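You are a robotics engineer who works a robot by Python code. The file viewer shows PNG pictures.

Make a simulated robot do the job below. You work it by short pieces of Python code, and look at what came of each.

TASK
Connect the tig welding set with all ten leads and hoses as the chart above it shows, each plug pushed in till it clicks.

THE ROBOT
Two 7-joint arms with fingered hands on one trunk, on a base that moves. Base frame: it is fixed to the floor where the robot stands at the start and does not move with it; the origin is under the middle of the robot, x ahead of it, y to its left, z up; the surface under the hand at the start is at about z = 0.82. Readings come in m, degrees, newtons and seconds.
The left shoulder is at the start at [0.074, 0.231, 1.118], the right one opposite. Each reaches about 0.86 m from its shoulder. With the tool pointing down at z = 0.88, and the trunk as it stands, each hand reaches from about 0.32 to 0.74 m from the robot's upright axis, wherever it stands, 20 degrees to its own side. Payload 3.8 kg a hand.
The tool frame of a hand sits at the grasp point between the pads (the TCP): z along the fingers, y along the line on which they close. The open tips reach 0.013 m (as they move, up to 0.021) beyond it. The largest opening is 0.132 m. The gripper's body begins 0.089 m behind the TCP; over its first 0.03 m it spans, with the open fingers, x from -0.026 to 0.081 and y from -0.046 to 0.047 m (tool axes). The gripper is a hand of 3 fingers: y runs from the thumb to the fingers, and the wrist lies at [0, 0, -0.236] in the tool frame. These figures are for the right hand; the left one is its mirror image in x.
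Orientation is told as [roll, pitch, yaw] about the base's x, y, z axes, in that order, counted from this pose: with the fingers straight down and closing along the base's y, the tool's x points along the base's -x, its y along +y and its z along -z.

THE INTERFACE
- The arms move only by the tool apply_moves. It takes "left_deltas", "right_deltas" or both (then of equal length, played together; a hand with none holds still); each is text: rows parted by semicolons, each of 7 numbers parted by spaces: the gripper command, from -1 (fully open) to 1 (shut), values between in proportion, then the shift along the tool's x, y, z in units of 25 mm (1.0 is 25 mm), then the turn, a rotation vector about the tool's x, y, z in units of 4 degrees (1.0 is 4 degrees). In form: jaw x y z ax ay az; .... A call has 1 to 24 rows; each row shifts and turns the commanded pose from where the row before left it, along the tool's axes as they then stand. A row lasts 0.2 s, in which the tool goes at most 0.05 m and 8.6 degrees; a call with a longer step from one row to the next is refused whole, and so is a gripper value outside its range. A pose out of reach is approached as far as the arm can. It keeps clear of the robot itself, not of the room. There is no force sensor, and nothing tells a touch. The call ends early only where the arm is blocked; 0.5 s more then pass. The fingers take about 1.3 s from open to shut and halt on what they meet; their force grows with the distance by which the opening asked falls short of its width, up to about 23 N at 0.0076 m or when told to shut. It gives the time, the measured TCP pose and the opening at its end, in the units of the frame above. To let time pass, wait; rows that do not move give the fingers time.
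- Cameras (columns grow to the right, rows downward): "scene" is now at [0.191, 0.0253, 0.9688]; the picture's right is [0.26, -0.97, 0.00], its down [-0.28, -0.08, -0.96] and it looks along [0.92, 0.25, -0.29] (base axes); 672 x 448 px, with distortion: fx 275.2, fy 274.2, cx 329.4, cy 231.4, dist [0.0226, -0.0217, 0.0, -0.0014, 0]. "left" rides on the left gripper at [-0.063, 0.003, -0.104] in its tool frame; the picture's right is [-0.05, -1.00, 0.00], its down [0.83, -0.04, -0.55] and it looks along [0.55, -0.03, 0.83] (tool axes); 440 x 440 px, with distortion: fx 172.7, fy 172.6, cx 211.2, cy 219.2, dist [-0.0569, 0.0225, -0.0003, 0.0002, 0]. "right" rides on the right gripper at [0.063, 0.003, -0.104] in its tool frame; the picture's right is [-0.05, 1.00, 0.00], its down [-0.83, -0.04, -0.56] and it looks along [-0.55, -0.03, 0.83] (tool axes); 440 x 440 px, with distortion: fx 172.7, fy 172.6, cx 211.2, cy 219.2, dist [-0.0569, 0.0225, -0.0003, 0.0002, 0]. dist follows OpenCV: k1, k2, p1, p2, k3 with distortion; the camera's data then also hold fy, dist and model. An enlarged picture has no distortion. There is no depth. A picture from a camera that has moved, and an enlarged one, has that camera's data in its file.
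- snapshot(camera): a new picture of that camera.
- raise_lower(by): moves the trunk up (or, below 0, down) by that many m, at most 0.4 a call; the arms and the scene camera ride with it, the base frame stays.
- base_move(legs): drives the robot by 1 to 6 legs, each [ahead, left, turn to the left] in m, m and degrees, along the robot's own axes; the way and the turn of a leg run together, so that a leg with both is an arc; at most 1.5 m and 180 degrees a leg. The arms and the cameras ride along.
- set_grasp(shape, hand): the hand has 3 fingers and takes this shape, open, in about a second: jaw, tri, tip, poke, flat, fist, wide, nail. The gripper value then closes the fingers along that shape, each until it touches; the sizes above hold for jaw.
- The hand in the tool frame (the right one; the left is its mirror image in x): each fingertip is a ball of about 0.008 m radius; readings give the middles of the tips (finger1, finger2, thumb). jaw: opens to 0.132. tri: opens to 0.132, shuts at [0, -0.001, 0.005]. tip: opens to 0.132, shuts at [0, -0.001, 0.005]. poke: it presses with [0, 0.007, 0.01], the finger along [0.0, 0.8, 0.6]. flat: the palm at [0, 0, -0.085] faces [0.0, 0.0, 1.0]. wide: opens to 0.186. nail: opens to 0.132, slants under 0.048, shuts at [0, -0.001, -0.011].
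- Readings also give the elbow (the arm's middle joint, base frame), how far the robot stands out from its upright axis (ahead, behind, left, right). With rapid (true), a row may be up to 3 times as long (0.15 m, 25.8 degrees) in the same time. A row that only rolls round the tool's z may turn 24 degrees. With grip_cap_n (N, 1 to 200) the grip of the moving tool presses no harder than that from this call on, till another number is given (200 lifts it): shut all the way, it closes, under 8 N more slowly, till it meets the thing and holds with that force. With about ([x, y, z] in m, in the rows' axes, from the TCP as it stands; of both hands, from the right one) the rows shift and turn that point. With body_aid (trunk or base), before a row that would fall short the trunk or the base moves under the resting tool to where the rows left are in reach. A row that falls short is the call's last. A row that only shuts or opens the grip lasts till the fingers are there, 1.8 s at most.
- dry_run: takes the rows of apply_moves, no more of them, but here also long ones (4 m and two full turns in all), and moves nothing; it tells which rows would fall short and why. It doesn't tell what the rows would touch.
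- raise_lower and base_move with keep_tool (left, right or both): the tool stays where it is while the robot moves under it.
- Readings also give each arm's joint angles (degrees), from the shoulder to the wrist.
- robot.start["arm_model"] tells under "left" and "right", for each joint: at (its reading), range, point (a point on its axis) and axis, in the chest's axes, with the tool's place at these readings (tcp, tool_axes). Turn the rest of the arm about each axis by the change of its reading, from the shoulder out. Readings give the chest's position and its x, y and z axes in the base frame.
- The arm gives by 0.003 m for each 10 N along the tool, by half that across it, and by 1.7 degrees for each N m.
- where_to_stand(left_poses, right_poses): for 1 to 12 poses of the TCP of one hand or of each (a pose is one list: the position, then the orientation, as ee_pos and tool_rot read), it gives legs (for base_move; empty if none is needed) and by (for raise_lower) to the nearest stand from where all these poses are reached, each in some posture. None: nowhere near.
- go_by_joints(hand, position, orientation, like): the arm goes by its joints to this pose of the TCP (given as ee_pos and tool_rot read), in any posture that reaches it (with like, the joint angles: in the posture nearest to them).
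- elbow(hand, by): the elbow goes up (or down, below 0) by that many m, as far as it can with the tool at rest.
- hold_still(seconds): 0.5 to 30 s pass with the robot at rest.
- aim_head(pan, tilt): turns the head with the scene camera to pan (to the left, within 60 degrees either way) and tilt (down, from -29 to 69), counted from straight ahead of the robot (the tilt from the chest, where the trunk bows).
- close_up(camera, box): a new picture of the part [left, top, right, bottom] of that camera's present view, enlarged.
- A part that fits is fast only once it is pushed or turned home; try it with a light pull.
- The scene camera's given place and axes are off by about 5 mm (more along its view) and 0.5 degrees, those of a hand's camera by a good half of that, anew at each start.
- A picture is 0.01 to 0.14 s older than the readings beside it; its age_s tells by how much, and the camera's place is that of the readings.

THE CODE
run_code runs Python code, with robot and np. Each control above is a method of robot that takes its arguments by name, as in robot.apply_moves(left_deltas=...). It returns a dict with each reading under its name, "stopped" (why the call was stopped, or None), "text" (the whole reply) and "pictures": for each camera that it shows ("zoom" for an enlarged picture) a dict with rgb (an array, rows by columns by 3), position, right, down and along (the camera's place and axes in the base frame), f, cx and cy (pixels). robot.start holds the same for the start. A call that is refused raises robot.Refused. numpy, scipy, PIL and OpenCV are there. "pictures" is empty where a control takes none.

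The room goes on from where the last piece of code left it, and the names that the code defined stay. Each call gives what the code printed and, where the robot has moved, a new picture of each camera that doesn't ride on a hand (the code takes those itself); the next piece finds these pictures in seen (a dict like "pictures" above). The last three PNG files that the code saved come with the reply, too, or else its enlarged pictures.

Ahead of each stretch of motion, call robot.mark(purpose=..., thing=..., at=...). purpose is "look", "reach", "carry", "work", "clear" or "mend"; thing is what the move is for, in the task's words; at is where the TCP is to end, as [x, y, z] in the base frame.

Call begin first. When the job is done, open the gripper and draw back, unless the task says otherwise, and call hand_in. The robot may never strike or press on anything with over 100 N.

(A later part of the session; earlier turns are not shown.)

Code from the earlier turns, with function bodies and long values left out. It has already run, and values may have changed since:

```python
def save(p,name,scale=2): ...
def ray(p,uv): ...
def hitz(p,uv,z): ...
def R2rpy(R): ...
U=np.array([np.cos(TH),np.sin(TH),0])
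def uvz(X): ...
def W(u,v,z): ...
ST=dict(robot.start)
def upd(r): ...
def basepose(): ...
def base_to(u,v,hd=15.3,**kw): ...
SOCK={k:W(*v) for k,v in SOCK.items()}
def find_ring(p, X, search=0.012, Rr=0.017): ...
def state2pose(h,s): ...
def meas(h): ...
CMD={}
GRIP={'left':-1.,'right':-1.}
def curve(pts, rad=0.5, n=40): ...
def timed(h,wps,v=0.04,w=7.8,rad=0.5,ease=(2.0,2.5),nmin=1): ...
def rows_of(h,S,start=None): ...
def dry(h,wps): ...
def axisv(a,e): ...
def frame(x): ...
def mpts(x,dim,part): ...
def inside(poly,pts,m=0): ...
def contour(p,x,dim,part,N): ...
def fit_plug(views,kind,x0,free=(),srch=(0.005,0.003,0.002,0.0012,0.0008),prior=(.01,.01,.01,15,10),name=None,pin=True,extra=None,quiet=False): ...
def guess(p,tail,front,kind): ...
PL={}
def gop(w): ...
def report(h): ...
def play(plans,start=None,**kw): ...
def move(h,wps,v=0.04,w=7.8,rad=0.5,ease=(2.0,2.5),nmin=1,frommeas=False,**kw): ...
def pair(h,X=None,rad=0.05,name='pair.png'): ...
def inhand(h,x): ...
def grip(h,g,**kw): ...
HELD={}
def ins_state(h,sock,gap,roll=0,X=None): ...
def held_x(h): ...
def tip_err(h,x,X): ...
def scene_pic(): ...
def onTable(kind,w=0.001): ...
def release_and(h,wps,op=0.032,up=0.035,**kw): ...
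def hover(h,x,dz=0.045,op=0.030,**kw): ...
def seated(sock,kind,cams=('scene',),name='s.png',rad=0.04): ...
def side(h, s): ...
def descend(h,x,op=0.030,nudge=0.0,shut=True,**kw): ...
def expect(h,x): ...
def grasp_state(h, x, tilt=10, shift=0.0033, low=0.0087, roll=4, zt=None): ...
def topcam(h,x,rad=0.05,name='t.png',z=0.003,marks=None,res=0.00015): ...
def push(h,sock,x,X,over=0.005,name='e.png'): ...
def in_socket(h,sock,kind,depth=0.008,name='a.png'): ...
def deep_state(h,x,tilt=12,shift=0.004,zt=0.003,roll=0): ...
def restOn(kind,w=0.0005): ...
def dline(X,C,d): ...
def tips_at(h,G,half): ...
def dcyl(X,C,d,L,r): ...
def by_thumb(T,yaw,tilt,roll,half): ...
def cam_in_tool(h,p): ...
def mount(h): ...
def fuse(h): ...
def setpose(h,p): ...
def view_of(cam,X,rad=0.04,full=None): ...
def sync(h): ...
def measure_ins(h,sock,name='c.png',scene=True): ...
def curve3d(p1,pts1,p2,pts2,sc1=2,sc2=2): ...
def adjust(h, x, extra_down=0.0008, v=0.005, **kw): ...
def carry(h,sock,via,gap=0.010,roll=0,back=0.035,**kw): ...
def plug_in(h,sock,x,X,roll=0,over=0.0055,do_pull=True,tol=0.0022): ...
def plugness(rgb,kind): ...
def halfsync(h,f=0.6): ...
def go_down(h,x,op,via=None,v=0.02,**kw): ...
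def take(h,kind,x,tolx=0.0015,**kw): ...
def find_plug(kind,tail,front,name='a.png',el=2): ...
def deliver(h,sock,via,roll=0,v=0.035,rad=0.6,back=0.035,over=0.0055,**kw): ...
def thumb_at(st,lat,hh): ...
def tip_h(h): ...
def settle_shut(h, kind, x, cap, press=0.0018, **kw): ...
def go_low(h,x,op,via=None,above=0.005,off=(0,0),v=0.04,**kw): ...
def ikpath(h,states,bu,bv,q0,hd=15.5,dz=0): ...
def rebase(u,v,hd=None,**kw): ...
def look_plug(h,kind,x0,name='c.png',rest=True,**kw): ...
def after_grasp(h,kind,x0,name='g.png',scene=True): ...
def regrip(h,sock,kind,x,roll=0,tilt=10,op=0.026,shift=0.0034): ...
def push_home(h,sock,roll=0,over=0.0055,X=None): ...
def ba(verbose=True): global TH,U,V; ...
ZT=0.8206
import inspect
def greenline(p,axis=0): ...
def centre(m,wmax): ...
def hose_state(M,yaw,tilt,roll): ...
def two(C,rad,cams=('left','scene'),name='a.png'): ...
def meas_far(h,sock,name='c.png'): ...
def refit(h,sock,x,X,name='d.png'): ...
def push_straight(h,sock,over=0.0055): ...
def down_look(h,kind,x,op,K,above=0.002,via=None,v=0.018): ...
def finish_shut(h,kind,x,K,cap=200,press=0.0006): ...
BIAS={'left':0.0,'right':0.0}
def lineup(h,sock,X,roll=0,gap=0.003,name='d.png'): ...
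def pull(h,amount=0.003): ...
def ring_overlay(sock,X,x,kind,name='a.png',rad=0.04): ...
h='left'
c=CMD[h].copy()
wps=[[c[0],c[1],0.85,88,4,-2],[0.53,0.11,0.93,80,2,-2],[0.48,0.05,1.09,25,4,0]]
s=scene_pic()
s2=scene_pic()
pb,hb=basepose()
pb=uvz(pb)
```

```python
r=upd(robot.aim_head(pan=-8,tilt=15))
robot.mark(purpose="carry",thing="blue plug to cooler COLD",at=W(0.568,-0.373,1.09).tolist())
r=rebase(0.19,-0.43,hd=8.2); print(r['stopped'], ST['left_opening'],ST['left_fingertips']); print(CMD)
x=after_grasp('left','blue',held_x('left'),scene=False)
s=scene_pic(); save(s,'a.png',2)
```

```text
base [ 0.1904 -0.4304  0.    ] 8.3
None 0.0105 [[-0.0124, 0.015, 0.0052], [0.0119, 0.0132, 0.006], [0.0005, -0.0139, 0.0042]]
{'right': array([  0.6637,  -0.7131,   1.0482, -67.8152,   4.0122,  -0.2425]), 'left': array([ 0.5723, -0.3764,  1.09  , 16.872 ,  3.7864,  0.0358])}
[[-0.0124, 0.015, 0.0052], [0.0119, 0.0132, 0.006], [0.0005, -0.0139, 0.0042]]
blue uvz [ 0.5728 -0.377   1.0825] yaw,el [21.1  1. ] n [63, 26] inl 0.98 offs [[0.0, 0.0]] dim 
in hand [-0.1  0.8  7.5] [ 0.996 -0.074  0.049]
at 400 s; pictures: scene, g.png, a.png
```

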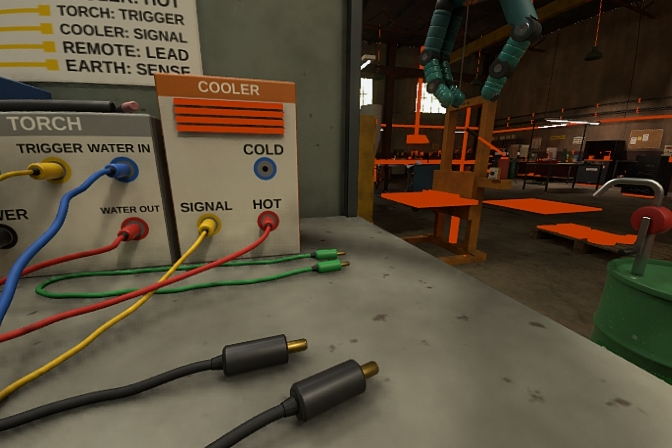

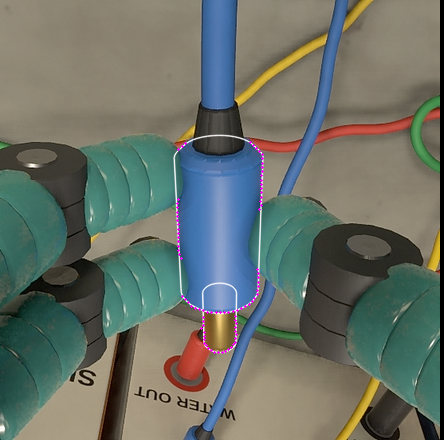

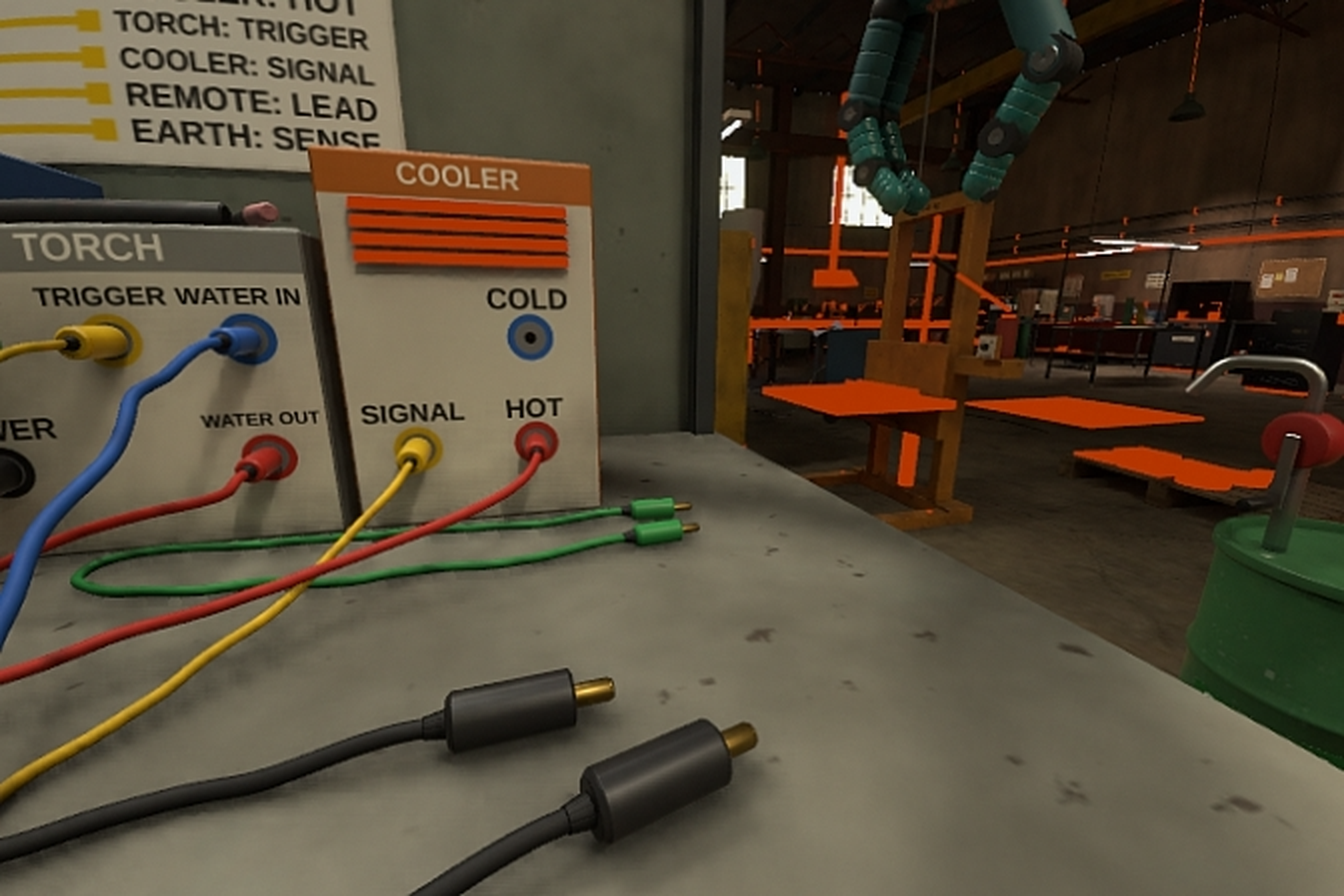

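```python
p=view_of('scene',SOCK['COLD'],0.03); r=find_ring(p,SOCK['COLD'],0.008); print(uvz(r[3]-SOCK['COLD'])*1000,r[1:3])
PL['gf']=find_plug('green',(315,256),(337,254),name='a.png'); PL['gn']=find_plug('green',(318,267),(341,265),name='b.png')
PL['kf']=find_plug('black',(223,361),(287,348),name='c.png'); PL['kn']=find_plug('black',(296,403),(361,376),name='c.png')
s=scene_pic()
def hitu(p,uv,u):
    d=ray(p,np.array(uv,float)); d=np.atleast_2d(d)[0]; return uvz(p['position']+d*(u-p['position']@U)/(d@U))
for q in [(599,505),(589,165),(566,208),(566,268)]: print(q,hitu(s,np.array(q)/2,0.8082).round(4))
```

```text
[0.     0.3656 0.1736] (np.float64(0.016624684063169644), 72)
green uvz [ 0.7734 -0.5747  0.8286] yaw,el [-93.8   0.6] n [19, 4] inl 0.87 offs [[0.0, -0.3]] dim 
green uvz [ 0.7256 -0.5658  0.8285] yaw,el [-87.1   0.1] n [34, 6] inl 0.95 offs [[-0.0, -0.3]] dim 
black uvz [ 0.5628 -0.4646  0.8313] yaw,el [-83.8   0.3] n [38, 26] inl 0.78 offs [[-0.0, -0.3]] dim 
black uvz [ 0.5175 -0.5088  0.8313] yaw,el [-73.7   0.4] n [42, 19] inl 0.85 offs [[0.0, -0.6]] dim 
(599, 505) [ 0.8082 -0.5378  0.8246]
(589, 165) [ 0.8082 -0.5381  1.0798]
(566, 208) [ 0.8082 -0.5207  1.0509]
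(566, 268) [ 0.8082 -0.5188  1.0104]
at 400 s; pictures: a.png, b.png, c.png
```

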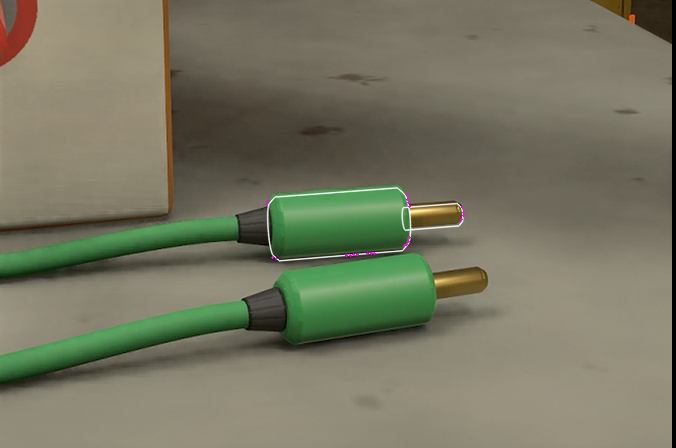

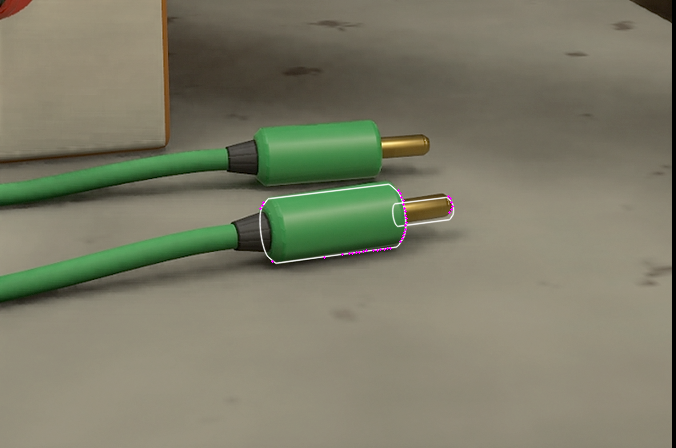

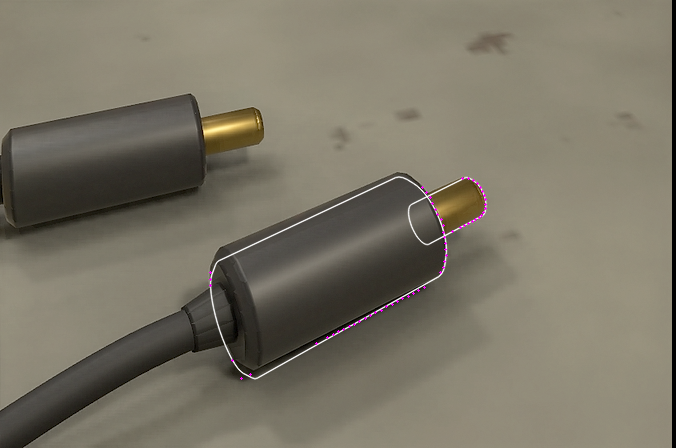

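```python
h='right'
KG=dict(tilt=3,roll=3,shift=0.0,low=0.0095)
x=PL['gf'].copy(); x[0]+=0.002; x[3]=-92
Hh=hover(h,x,dz=0.03,op=0.024,**KG); G=grasp_state(h,x,**KG)
wps=[[0.745,-0.63,0.94,-88,3,3],Hh]
dry(h,wps+[G,[0.79,-0.74,0.87,-90,3,3]])
robot.mark(purpose="reach",thing="far plug of the second green hose",at=W(*G[:3]).tolist())
move(h,wps,v=0.035,rad=0.6,ease=(2,3.5))
x=look_plug(h,'green',x); PL['gf']=x
PL['gn']=look_plug(h,'green',PL['gn'],name='d.png')
save(scene_pic(),'a.png',2)
```

```text
every row is in reach
right fingertips at the last pose, as now bent (base frame): [[0.982, -0.472, 0.865], [0.989, -0.495, 0.867], [0.944, -0.495, 0.866]]
right t 402.9 uvz [ 0.7765 -0.5743  0.8688] err mm [1.3 0.2 3.2] rot err [-0.4  0.  -0. ] open 0.0236 q [115.5, 39.6, -83.9, 72.7, 93.7, -84.4, 52.3]
green uvz [ 0.7761 -0.5765  0.8297] yaw,el [-92.8  -0.5] n [94, 28, 56, 23] inl 0.97 offs [[0.0, 0.1], [-0.6, 0.7]] dim 
in tool [ 0.8 -1.7 38.8] [-0.998 -0.014  0.067]
green uvz [ 0.7266 -0.5671  0.8296] yaw,el [-83.9  -0.5] n [94, 9, 77, 30] inl 0.91 offs [[0.0, 0.0], [-0.4, 0.4]] dim 
in tool [  8.3 -51.4  35.9] [-0.987  0.14   0.073]
at 403 s; pictures: scene, c.png, d.png, a.png
```

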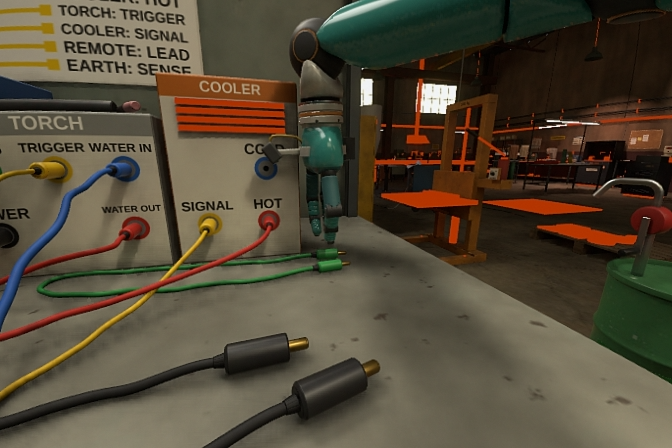

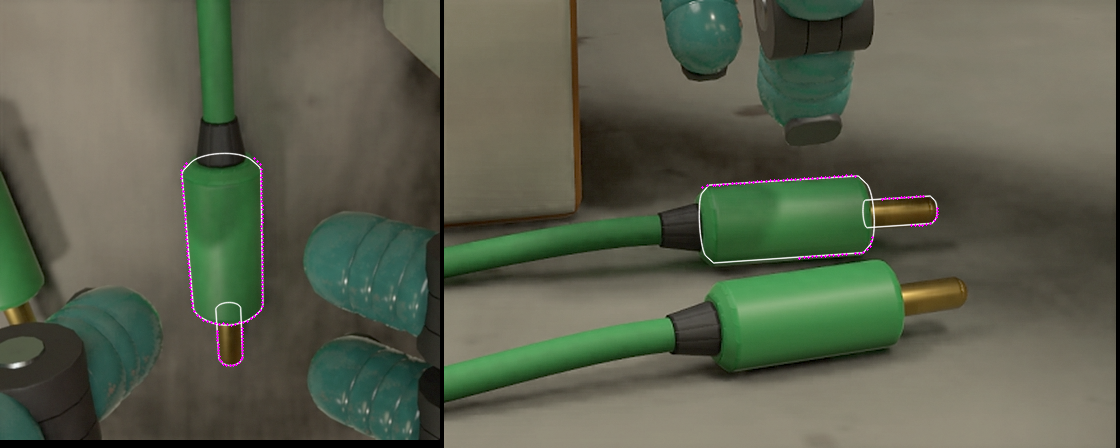

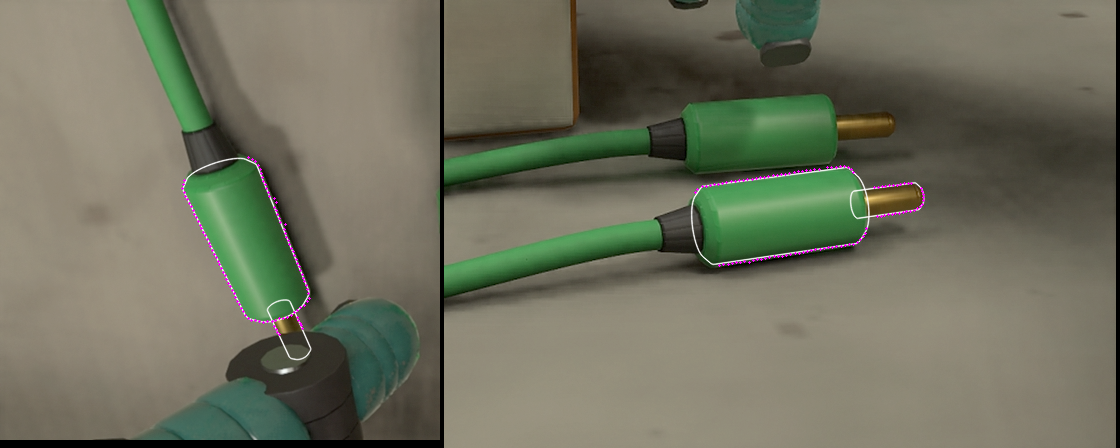

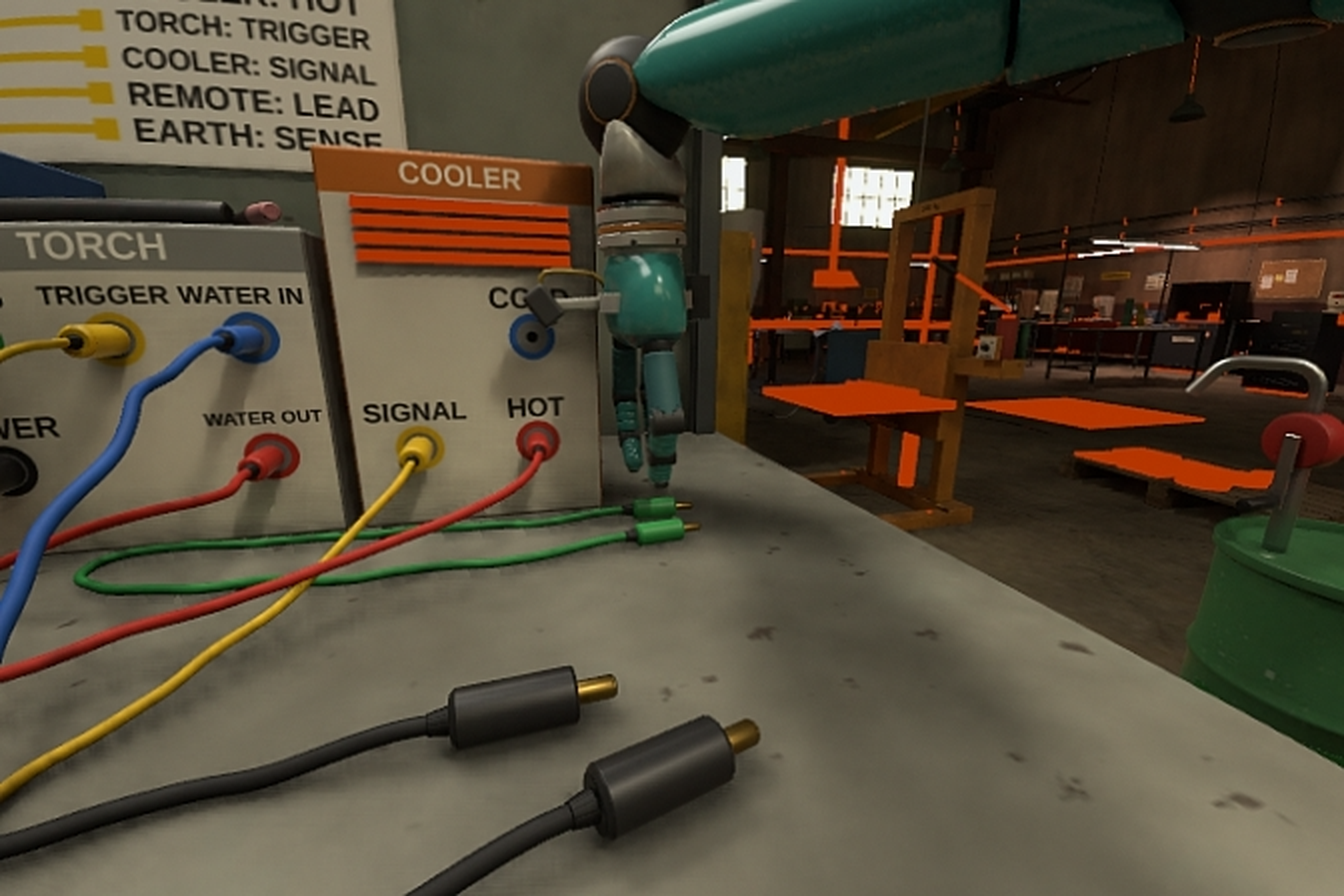

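```python
h='right'
KG=dict(tilt=3,roll=3.5,shift=0.0,low=0.0095)
x=PL['gf'].copy(); x[2]=0.8286
halfsync(h); G=grasp_state(h,x,**KG); g=gop(0.023)
move(h,[list(G+[0,0,0.018,0,0,0])+[g],list(G+[0,0,0.001,0,0,0])+[g]],v=0.012,ease=(1.5,3.5))
x=look_plug(h,'green',x); print(tip_h(h))
```

```text
right t 404.4 uvz [ 0.7757 -0.5753  0.8371] err mm [-0.1  0.9  0.4] rot err [ 0.1 -0.1  0.2] open 0.0233 q [113.1, 39.2, -85.8, 73.2, 92.1, -80.5, 53.5]
green uvz [ 0.7762 -0.5765  0.8296] yaw,el [-92.4  -0.8] n [93, 25, 22, 31] inl 0.95 offs [[0.0, 0.0], [-0.6, 0.6]] dim 
in tool [-0.3 -0.   6.8] [-0.998 -0.     0.065]
[0.0099 0.0125 0.0103]
at 404 s; pictures: scene, c.png
```

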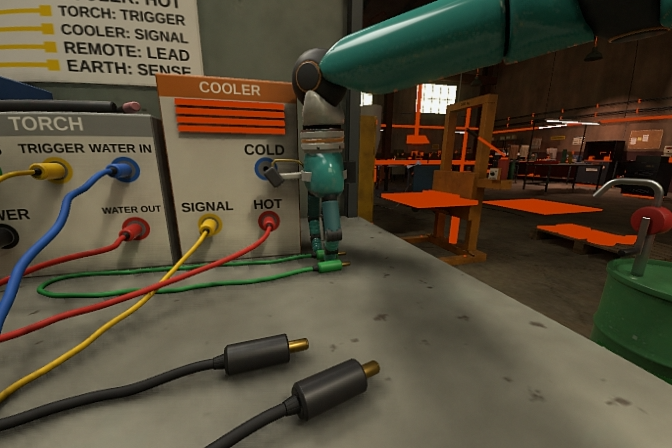

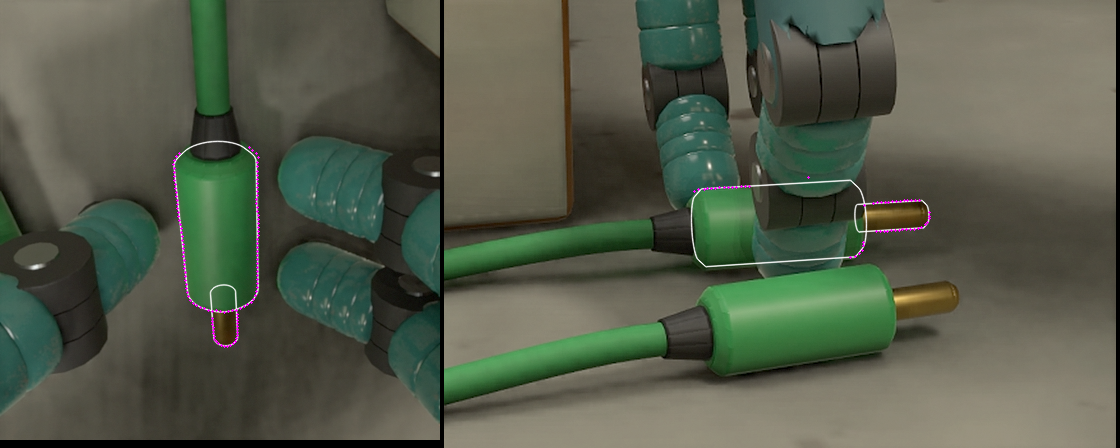

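```python
h='right'
b=CMD[h]+[0,-0.0003,-0.0022,0,0,0]
play({h:np.array([np.r_[b,GRIP[h]],np.r_[b,GRIP[h]],np.r_[b,1.0]])},grip_cap_n=12)
x=after_grasp(h,'green',expect(h,x)); print(tip_h(h)); print(ST['left_fingertips'])
```

```text
right t 405.9 uvz [ 0.7743 -0.5753  0.8345] err mm [-1.5  1.2 -0. ] rot err [ 0.2 -0.   0.4] open 0.0126 q [112.9, 39.3, -85.7, 73.5, 92.1, -80.5, 53.6]
[[0.012, 0.0129, 0.0053], [-0.0126, 0.0119, 0.0047], [-0.0001, -0.0157, 0.0022]]
green uvz [ 0.7733 -0.5754  0.8296] yaw,el [-92.2  -0.4] n [65, 25, 36, 25] inl 0.93 offs [[0.0, 0.0], [0.1, 0.6]] dim 
in hand [ 0.3 -1.1  5.3] [-0.998  0.002  0.056]
[0.0092 0.011  0.0112]
[[-0.0124, 0.015, 0.0052], [0.0119, 0.0132, 0.006], [0.0005, -0.0139, 0.0042]]
at 406 s; pictures: scene, g.png
```

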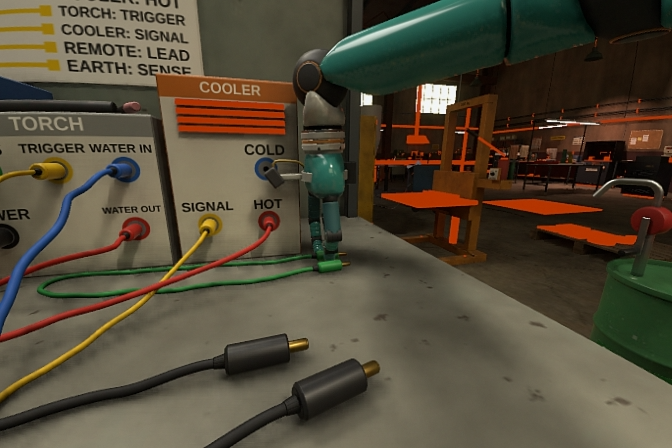

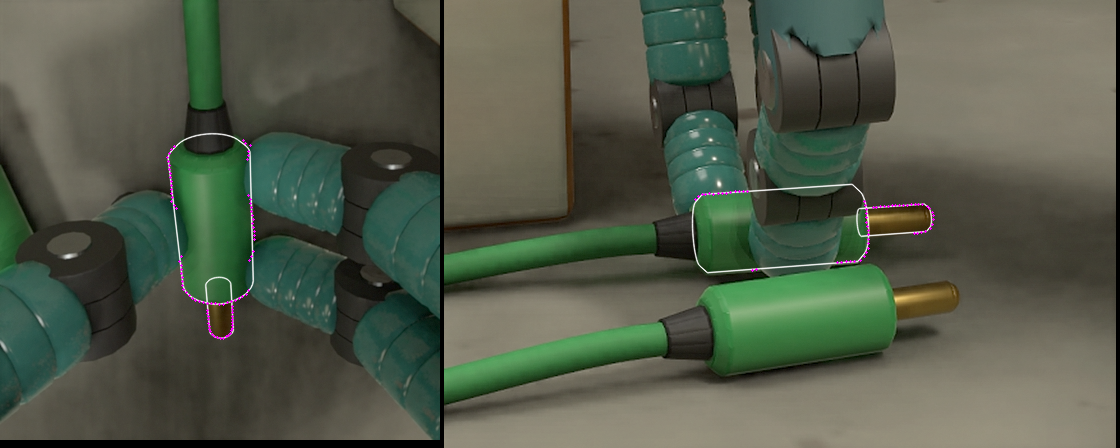

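```python
k,c_,d_=HELD['left']; HELD['left']=(k,c_+np.array([-0.0006,0,-0.0012]),d_)
I=ins_state('left','COLD',0.010,0); I[4]+=2.5; print(I)
c=CMD['right'].copy()
wr=[[c[0],c[1]-0.012,0.846,-92,3,3],[0.785,-0.712,0.856,-90,1,2]]
wl=[[0.65,-0.46,1.02,2,4,0],list(I+[-0.035,0,0.004,0,0,0]),list(I)]
dry('left',wl+[I+[0.024,0,0,0,8,0]])
robot.mark(purpose="carry",thing="blue plug to cooler COLD, green plug out of its way",at=W(*I[:3]).tolist())
Sr=timed('right',wr,v=0.02,rad=0.6,ease=(3,3)); Sl=timed('left',wl,v=0.02,rad=0.6,ease=(4,3.5)); print(len(Sr),len(Sl))
play({'right':Sr,'left':Sl},grip_cap_n=13)
print(ST['left_fingertips'],ST['right_fingertips'])
x,X=measure_ins('left','COLD')
ring_overlay('COLD',X,x,'blue')
```

```text
[ 0.7667 -0.49    0.9671 -4.2297  5.3263  0.    ]
left hand would fall short: row 2, 3, 4 (row 2: the arm would meet the other arm; short by 0.01 m and 1.0 degrees; the last pose is in reach with the trunk moved by -0.1 m; with body_aid the robot looks for a place from which the rows are in reach)
left fingertips at the last pose, as now bent (base frame): [[0.89, -0.268, 0.957], [0.912, -0.261, 0.962], [0.895, -0.237, 0.961]]
11 18
right t 409.9 uvz [ 0.7846 -0.7095  0.8541] err mm [-0.4  2.5 -1.9] rot err [0.4 0.  0.2] open 0.011 q [109.9, 54.3, -82.9, 72.4, 95.5, -81.8, 34.1]
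left t 409.9 uvz [ 0.7665 -0.4887  0.9664] err mm [-0.2  1.3 -0.7] rot err [-0.1  0.1 -0.2] open 0.0102 q [120.5, 38.2, -72.4, 74.6, 93.5, -94.8, -23.6]
[[-0.0124, 0.015, 0.0052], [0.0119, 0.0132, 0.006], [0.0005, -0.0139, 0.0042]] [[0.012, 0.0129, 0.0053], [-0.0126, 0.0119, 0.0047], [-0.0005, -0.0154, 0.0038]]
blue uvz [ 0.7668 -0.4891  0.9575] yaw,el [-1.   9.1] n [67, 14, 47, 0] inl 0.84 offs [[0.0, -0.0], [0.2, -0.6]] dim 
ring (np.float64(16.7), 65) vs model [ 0.   0.4 -0.1] | tip-socket mm [-9.8  0.7  1.9] in hand [0.1 0.8 8.7] [ 0.996 -0.058 -0.068]
px/mm 10.818305815263498
at 410 s; pictures: scene, c.png, a.png
```

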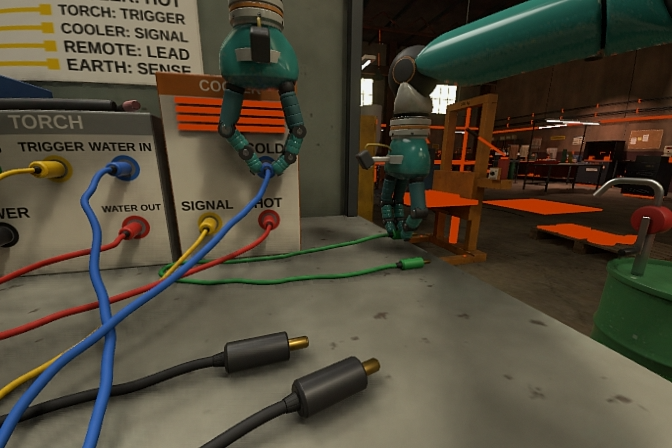

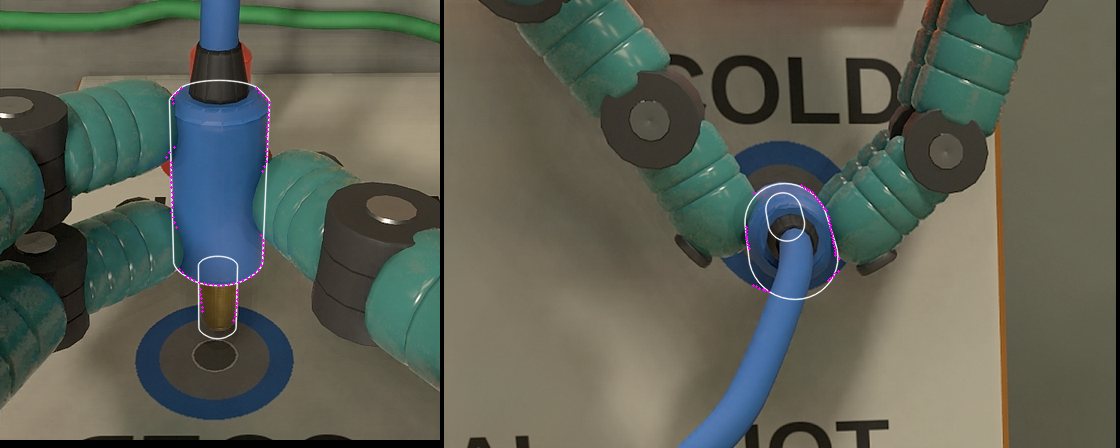

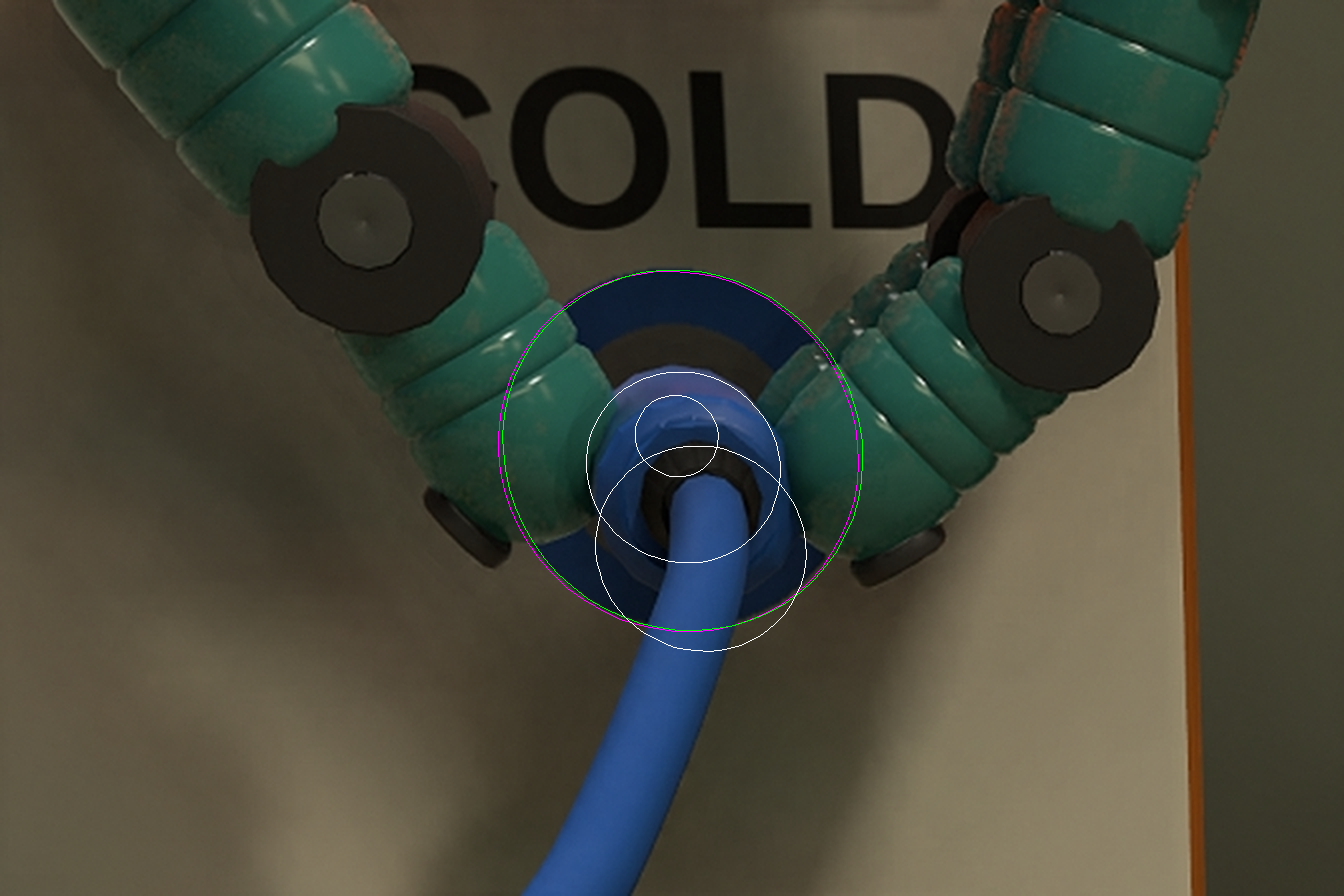

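```python
h='left'
x=np.array([0.7655,-0.4893,0.9597,-1.0,1.8]); HELD[h]=('blue',*inhand(h,x)); print(HELD[h])
move(h,[CMD[h]+[0.009,0,0,0,0,0]],v=0.005,ease=(1,1.5))
fuse(h); x=held_x(h); print((tip_err(h,x,SOCK['COLD'])*1000).round(1))
ring_overlay('COLD',SOCK['COLD'],x,'blue')
two(SOCK['COLD']-0.015*U,0.03,cams=('left',),name='b.png')
```

```text
('blue', array([-0.001 ,  0.0011,  0.0064]), array([ 0.9965, -0.0595,  0.0594]))
left t 410.8 uvz [ 0.7731 -0.4896  0.9675] err mm [-2.6  0.4  0.4] rot err [ 0.   0.  -0.2] open 0.0098 q [120.6, 37.3, -72.4, 72.1, 93.2, -94.9, -25.3]
[-3.  -0.6  0.8]
px/mm 10.81966671897514
at 411 s; pictures: scene, a.png, b.png
```

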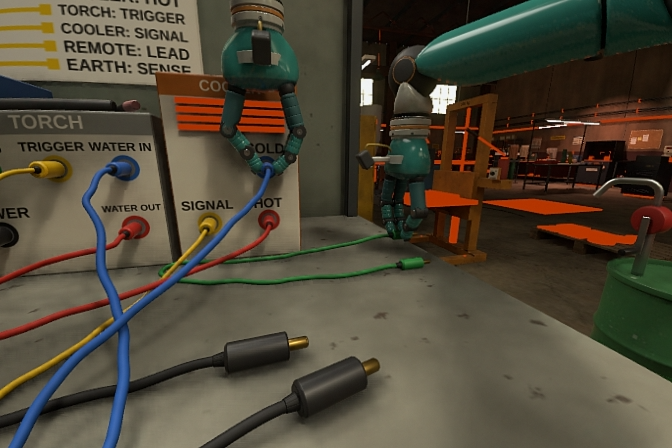

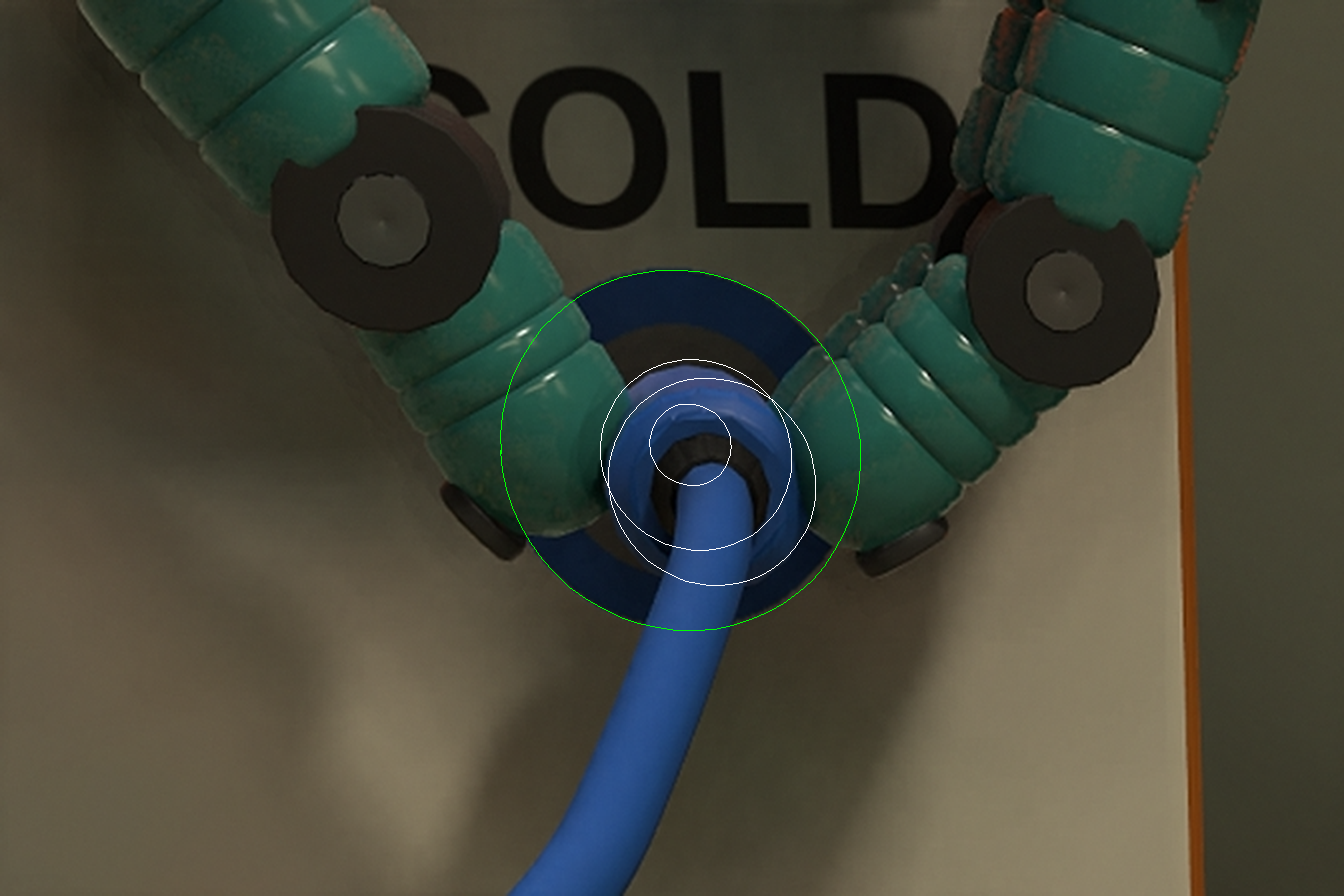

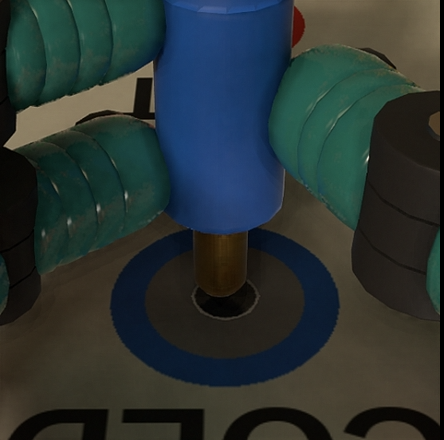

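```python
h='left'
b=CMD[h]+[0.0112,0.0006,-0.0004,0,0,0]
robot.mark(purpose="work",thing="blue plug into cooler COLD",at=W(*b[:3]).tolist())
move(h,[CMD[h]+[0.0015,0.0006,-0.0004,0,0,0],b],v=0.003,rad=0.2,ease=(1,1)); print(ST['left_fingertips'])
x,X=measure_ins(h,'COLD',name='e.png')
```

```text
left t 412.3 uvz [ 0.785  -0.4897  0.9675] err mm [-1.9 -0.3  0.8] rot err [ 0.   0.2 -0.1] open 0.0097 q [120.7, 36.2, -72.5, 68.3, 92.9, -95.0, -27.9]
[[-0.0124, 0.015, 0.0052], [0.0126, 0.014, 0.0059], [0.0005, -0.0139, 0.0042]]
blue uvz [ 0.7852 -0.4904  0.9599] yaw,el [-1.7  1.4] n [64, 4, 64, 0] inl 0.87 offs [[-0.0, -0.0], [-0.4, -0.5]] dim 
ring None vs model [0. 0. 0.] | tip-socket mm [ 9.  -0.6 -0.1] in hand [-0.6  0.8  7.6] [ 0.997 -0.047  0.064]
at 412 s; pictures: scene, e.png
```

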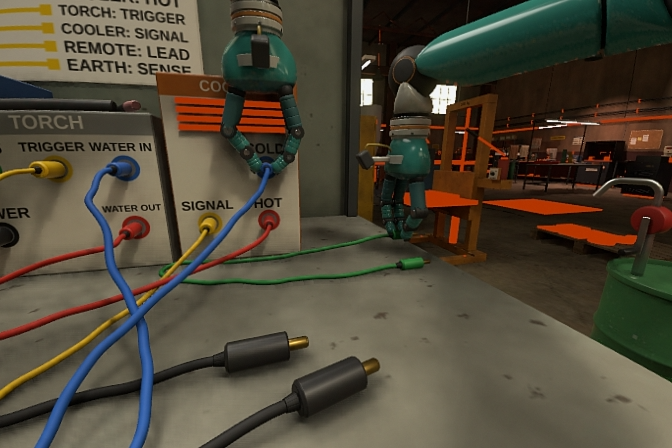

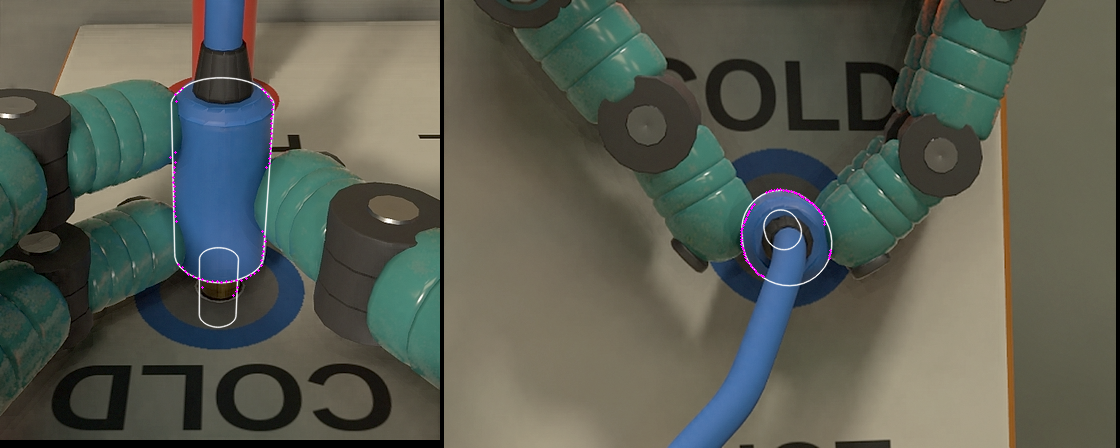

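```python
h='left'
g=gop(0.026); play({h:np.array([np.r_[CMD[h]+[-0.001,0,0,0,0,0],g]])})
x=in_socket(h,'COLD','blue',0.008)
if abs(x[0]-0.785)<0.004 and abs(x[4])<8:
    x[3]*=0.5
    x=regrip(h,'COLD','blue',x,roll=0,tilt=12.5)
print(ST['right_fingertips'])
```

```text
left t 412.9 uvz [ 0.7851 -0.4897  0.9676] err mm [-0.8 -0.2  0.9] rot err [-0.2  0.  -0.1] open 0.0119 q [121.7, 36.6, -74.1, 68.7, 94.0, -94.0, -27.7]
blue uvz [ 0.7856 -0.4892  0.9574] yaw,el [-1.6  4.4] n [93, 24] inl 0.97 offs [[0.0, -0.0], [0.4, -1.4]] dim 
front face - socket mm [-5.7  1.1 -2. ]
left t 415.4 uvz [ 0.7806 -0.4877  0.9598] err mm [-1.2  2.1 -0.2] rot err [ 0.   0.1 -0.1] open 0.0119 q [121.4, 40.7, -76.2, 84.0, 84.5, -89.0, -13.3]
[[-0.012, 0.0127, 0.005], [0.0115, 0.0144, 0.0048], [0.0006, -0.013, 0.0041]]
blue uvz [ 0.786  -0.4886  0.9582] yaw,el [-1.3  3.4] n [85, 0, 18, 0] inl 0.91 offs [[0.0, -0.0], [0.1, -0.5]] dim 
in hand [5.1 0.9 2.7] [0.973 0.007 0.232]
[[0.012, 0.0129, 0.0053], [-0.0126, 0.0119, 0.0047], [-0.0005, -0.0154, 0.0038]]
at 415 s; pictures: scene, a.png, g.png
```

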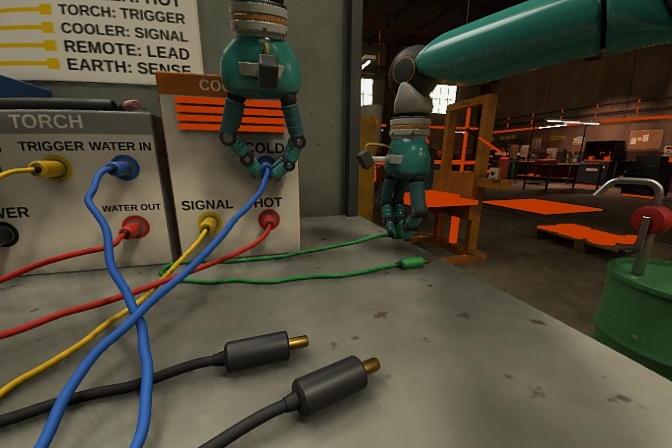

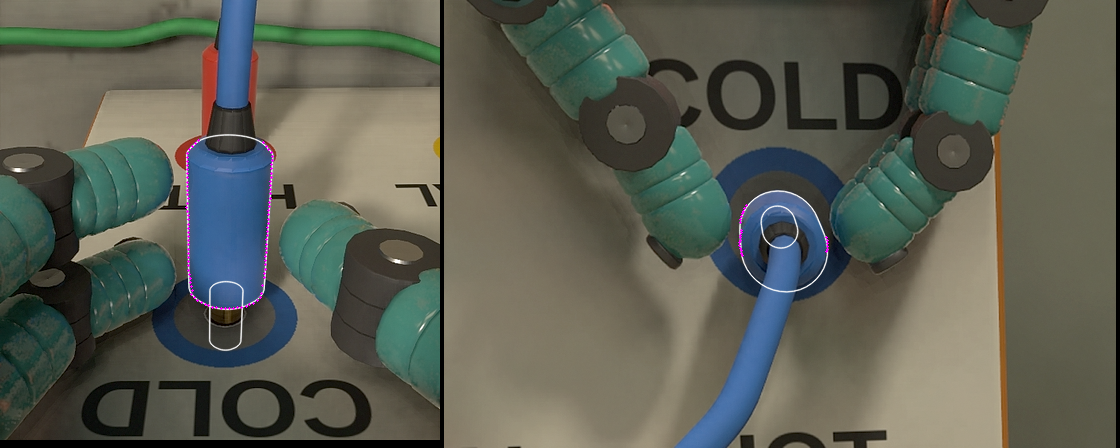

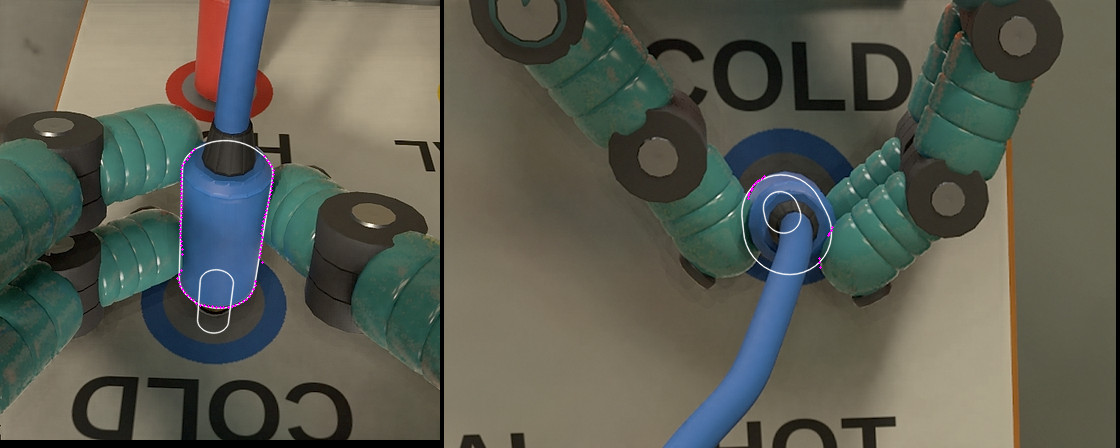

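```python
h='left'
k,c_,d_=HELD[h]; HELD[h]=(k,c_+np.array([-0.0003,0,-0.001]),d_); BIAS[h]=0
x,X,ok=push_home(h,'COLD',0,over=0.006); print(ok, ST['right_opening'])
```

```text
left t 416.8 uvz [ 0.785  -0.4915  0.9613] err mm [-8.5  0.6 -0.7] rot err [ 0.3  0.3 -0.2] open 0.012 q [121.3, 38.6, -75.4, 77.7, 87.3, -90.5, -16.4]
[[-0.012, 0.0127, 0.005], [0.012, 0.0138, 0.0051], [-0.0001, -0.0132, 0.0027]]
blue uvz [ 0.789  -0.4915  0.9603] yaw,el [ 2.3 -0.6] n [92, 0, 15, 0] inl 0.87 offs [[0.0, -0.0], [0.1, -0.6]] dim 
ring None vs model [0. 0. 0.] | tip-socket mm [12.8  0.5 -0.8] in hand [4.  0.9 1.4] [ 0.97  -0.033  0.239]
NOT HOME
False 0.0113
at 417 s; pictures: scene, e.png
```

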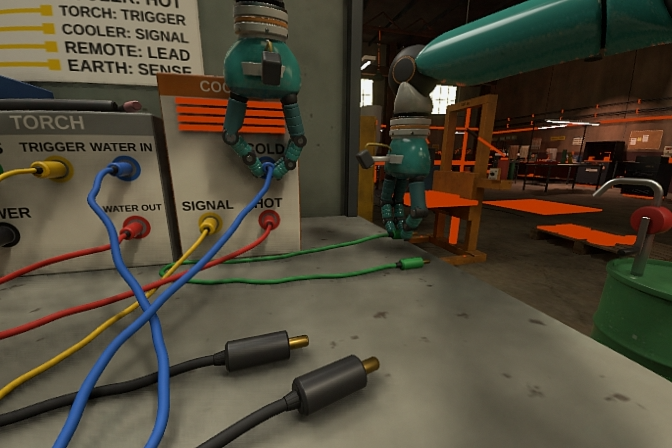

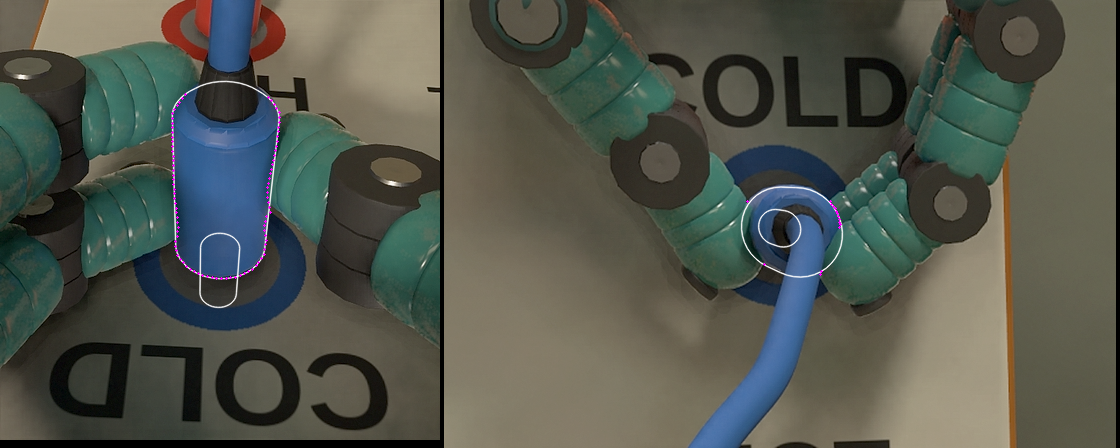

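```python
h='left'
b=CMD[h]+[0.0025,0.0013,0.0003,-1.5,0,0]
move(h,[CMD[h]+[0,0.0013,0.0003,-1.5,0,0],b],v=0.0015,w=1.5,rad=0.2,ease=(1,1)); print(ST['left_fingertips'])
x,X=measure_ins(h,'COLD',name='e.png')
```

```text
left t 417.8 uvz [ 0.7885 -0.4902  0.9611] err mm [-7.6  0.6 -1.2] rot err [0.3 0.4 0.2] open 0.012 q [121.2, 38.6, -75.3, 77.1, 87.2, -90.3, -18.2]
[[-0.012, 0.0127, 0.005], [0.012, 0.0138, 0.0051], [-0.0001, -0.0132, 0.0027]]
blue uvz [ 0.7923 -0.4901  0.9601] yaw,el [ 1.5 -1.4] n [90, 0, 18, 0] inl 0.87 offs [[0.0, -0.0], [0.4, -1.1]] dim 
ring (np.float64(16.38), 27) vs model [ 0.4  1.2 -0.8] | tip-socket mm [15.6  0.3 -0.7] in hand [3.9 0.9 1.1] [ 0.967 -0.039  0.252]
at 418 s; pictures: scene, e.png
```

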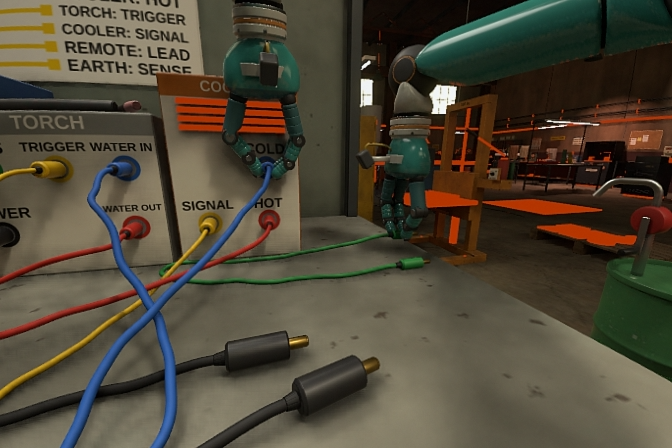

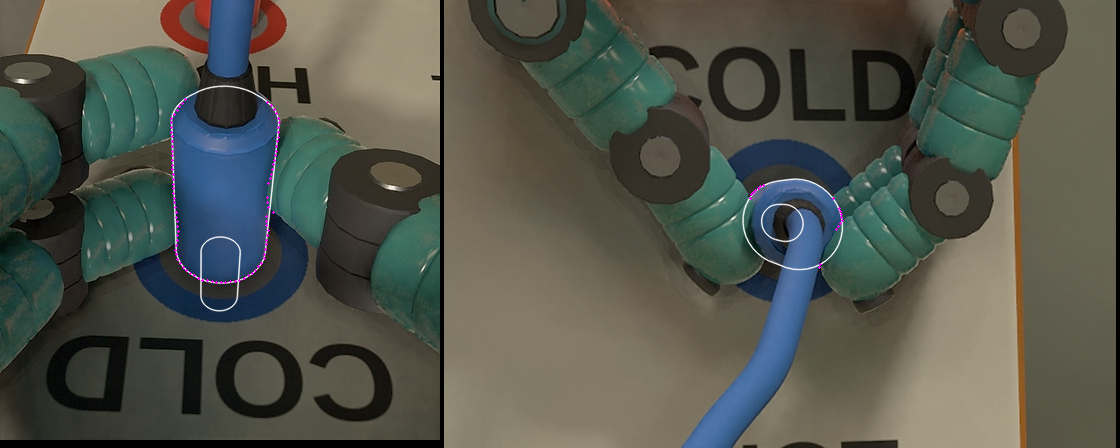

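```python
h='left'
pull(h,0.003); x,X=measure_ins(h,'COLD',name='f.png')
PL['gn']=find_plug('green',(401,265),(423,262),name='a.png')
x=after_grasp('right','green',held_x('right'))
save(fuse('right'),'b.png',2)
```

```text
left t 418.9 uvz [ 0.7882 -0.4888  0.9617] err mm [ 2.9  2.1 -0.6] rot err [-0.1 -0.   0.2] open 0.0118 q [121.0, 39.4, -74.9, 79.0, 86.8, -90.2, -17.1]
hand came back mm 0.1
blue uvz [ 0.7924 -0.4894  0.9615] yaw,el [ 0.7 -1.8] n [92, 0, 38, 0] inl 0.85 offs [[0.0, 0.0], [1.0, -0.2]] dim 
ring None vs model [0. 0. 0.] | tip-socket mm [16.2  1.7 -0.3] in hand [4.8 1.  1.5] [ 0.963 -0.025  0.267]
green uvz [ 0.7018 -0.6808  0.8284] yaw,el [-86.2   0.1] n [13, 4] inl 0.94 offs [[-0.0, -0.1]] dim 
[[0.0122, 0.0132, 0.0056], [-0.0119, 0.0132, 0.0054], [0.0002, -0.0136, 0.0043]]
green uvz [ 0.785  -0.7095  0.8482] yaw,el [-90.   -0.8] n [66, 26, 37, 18] inl 0.93 offs [[0.0, 0.0], [0.3, 0.6]] dim 
in hand [ 0.5 -0.6  5.7] [-1.    -0.005  0.027]
at 419 s; pictures: scene, a.png, g.png, b.png
```

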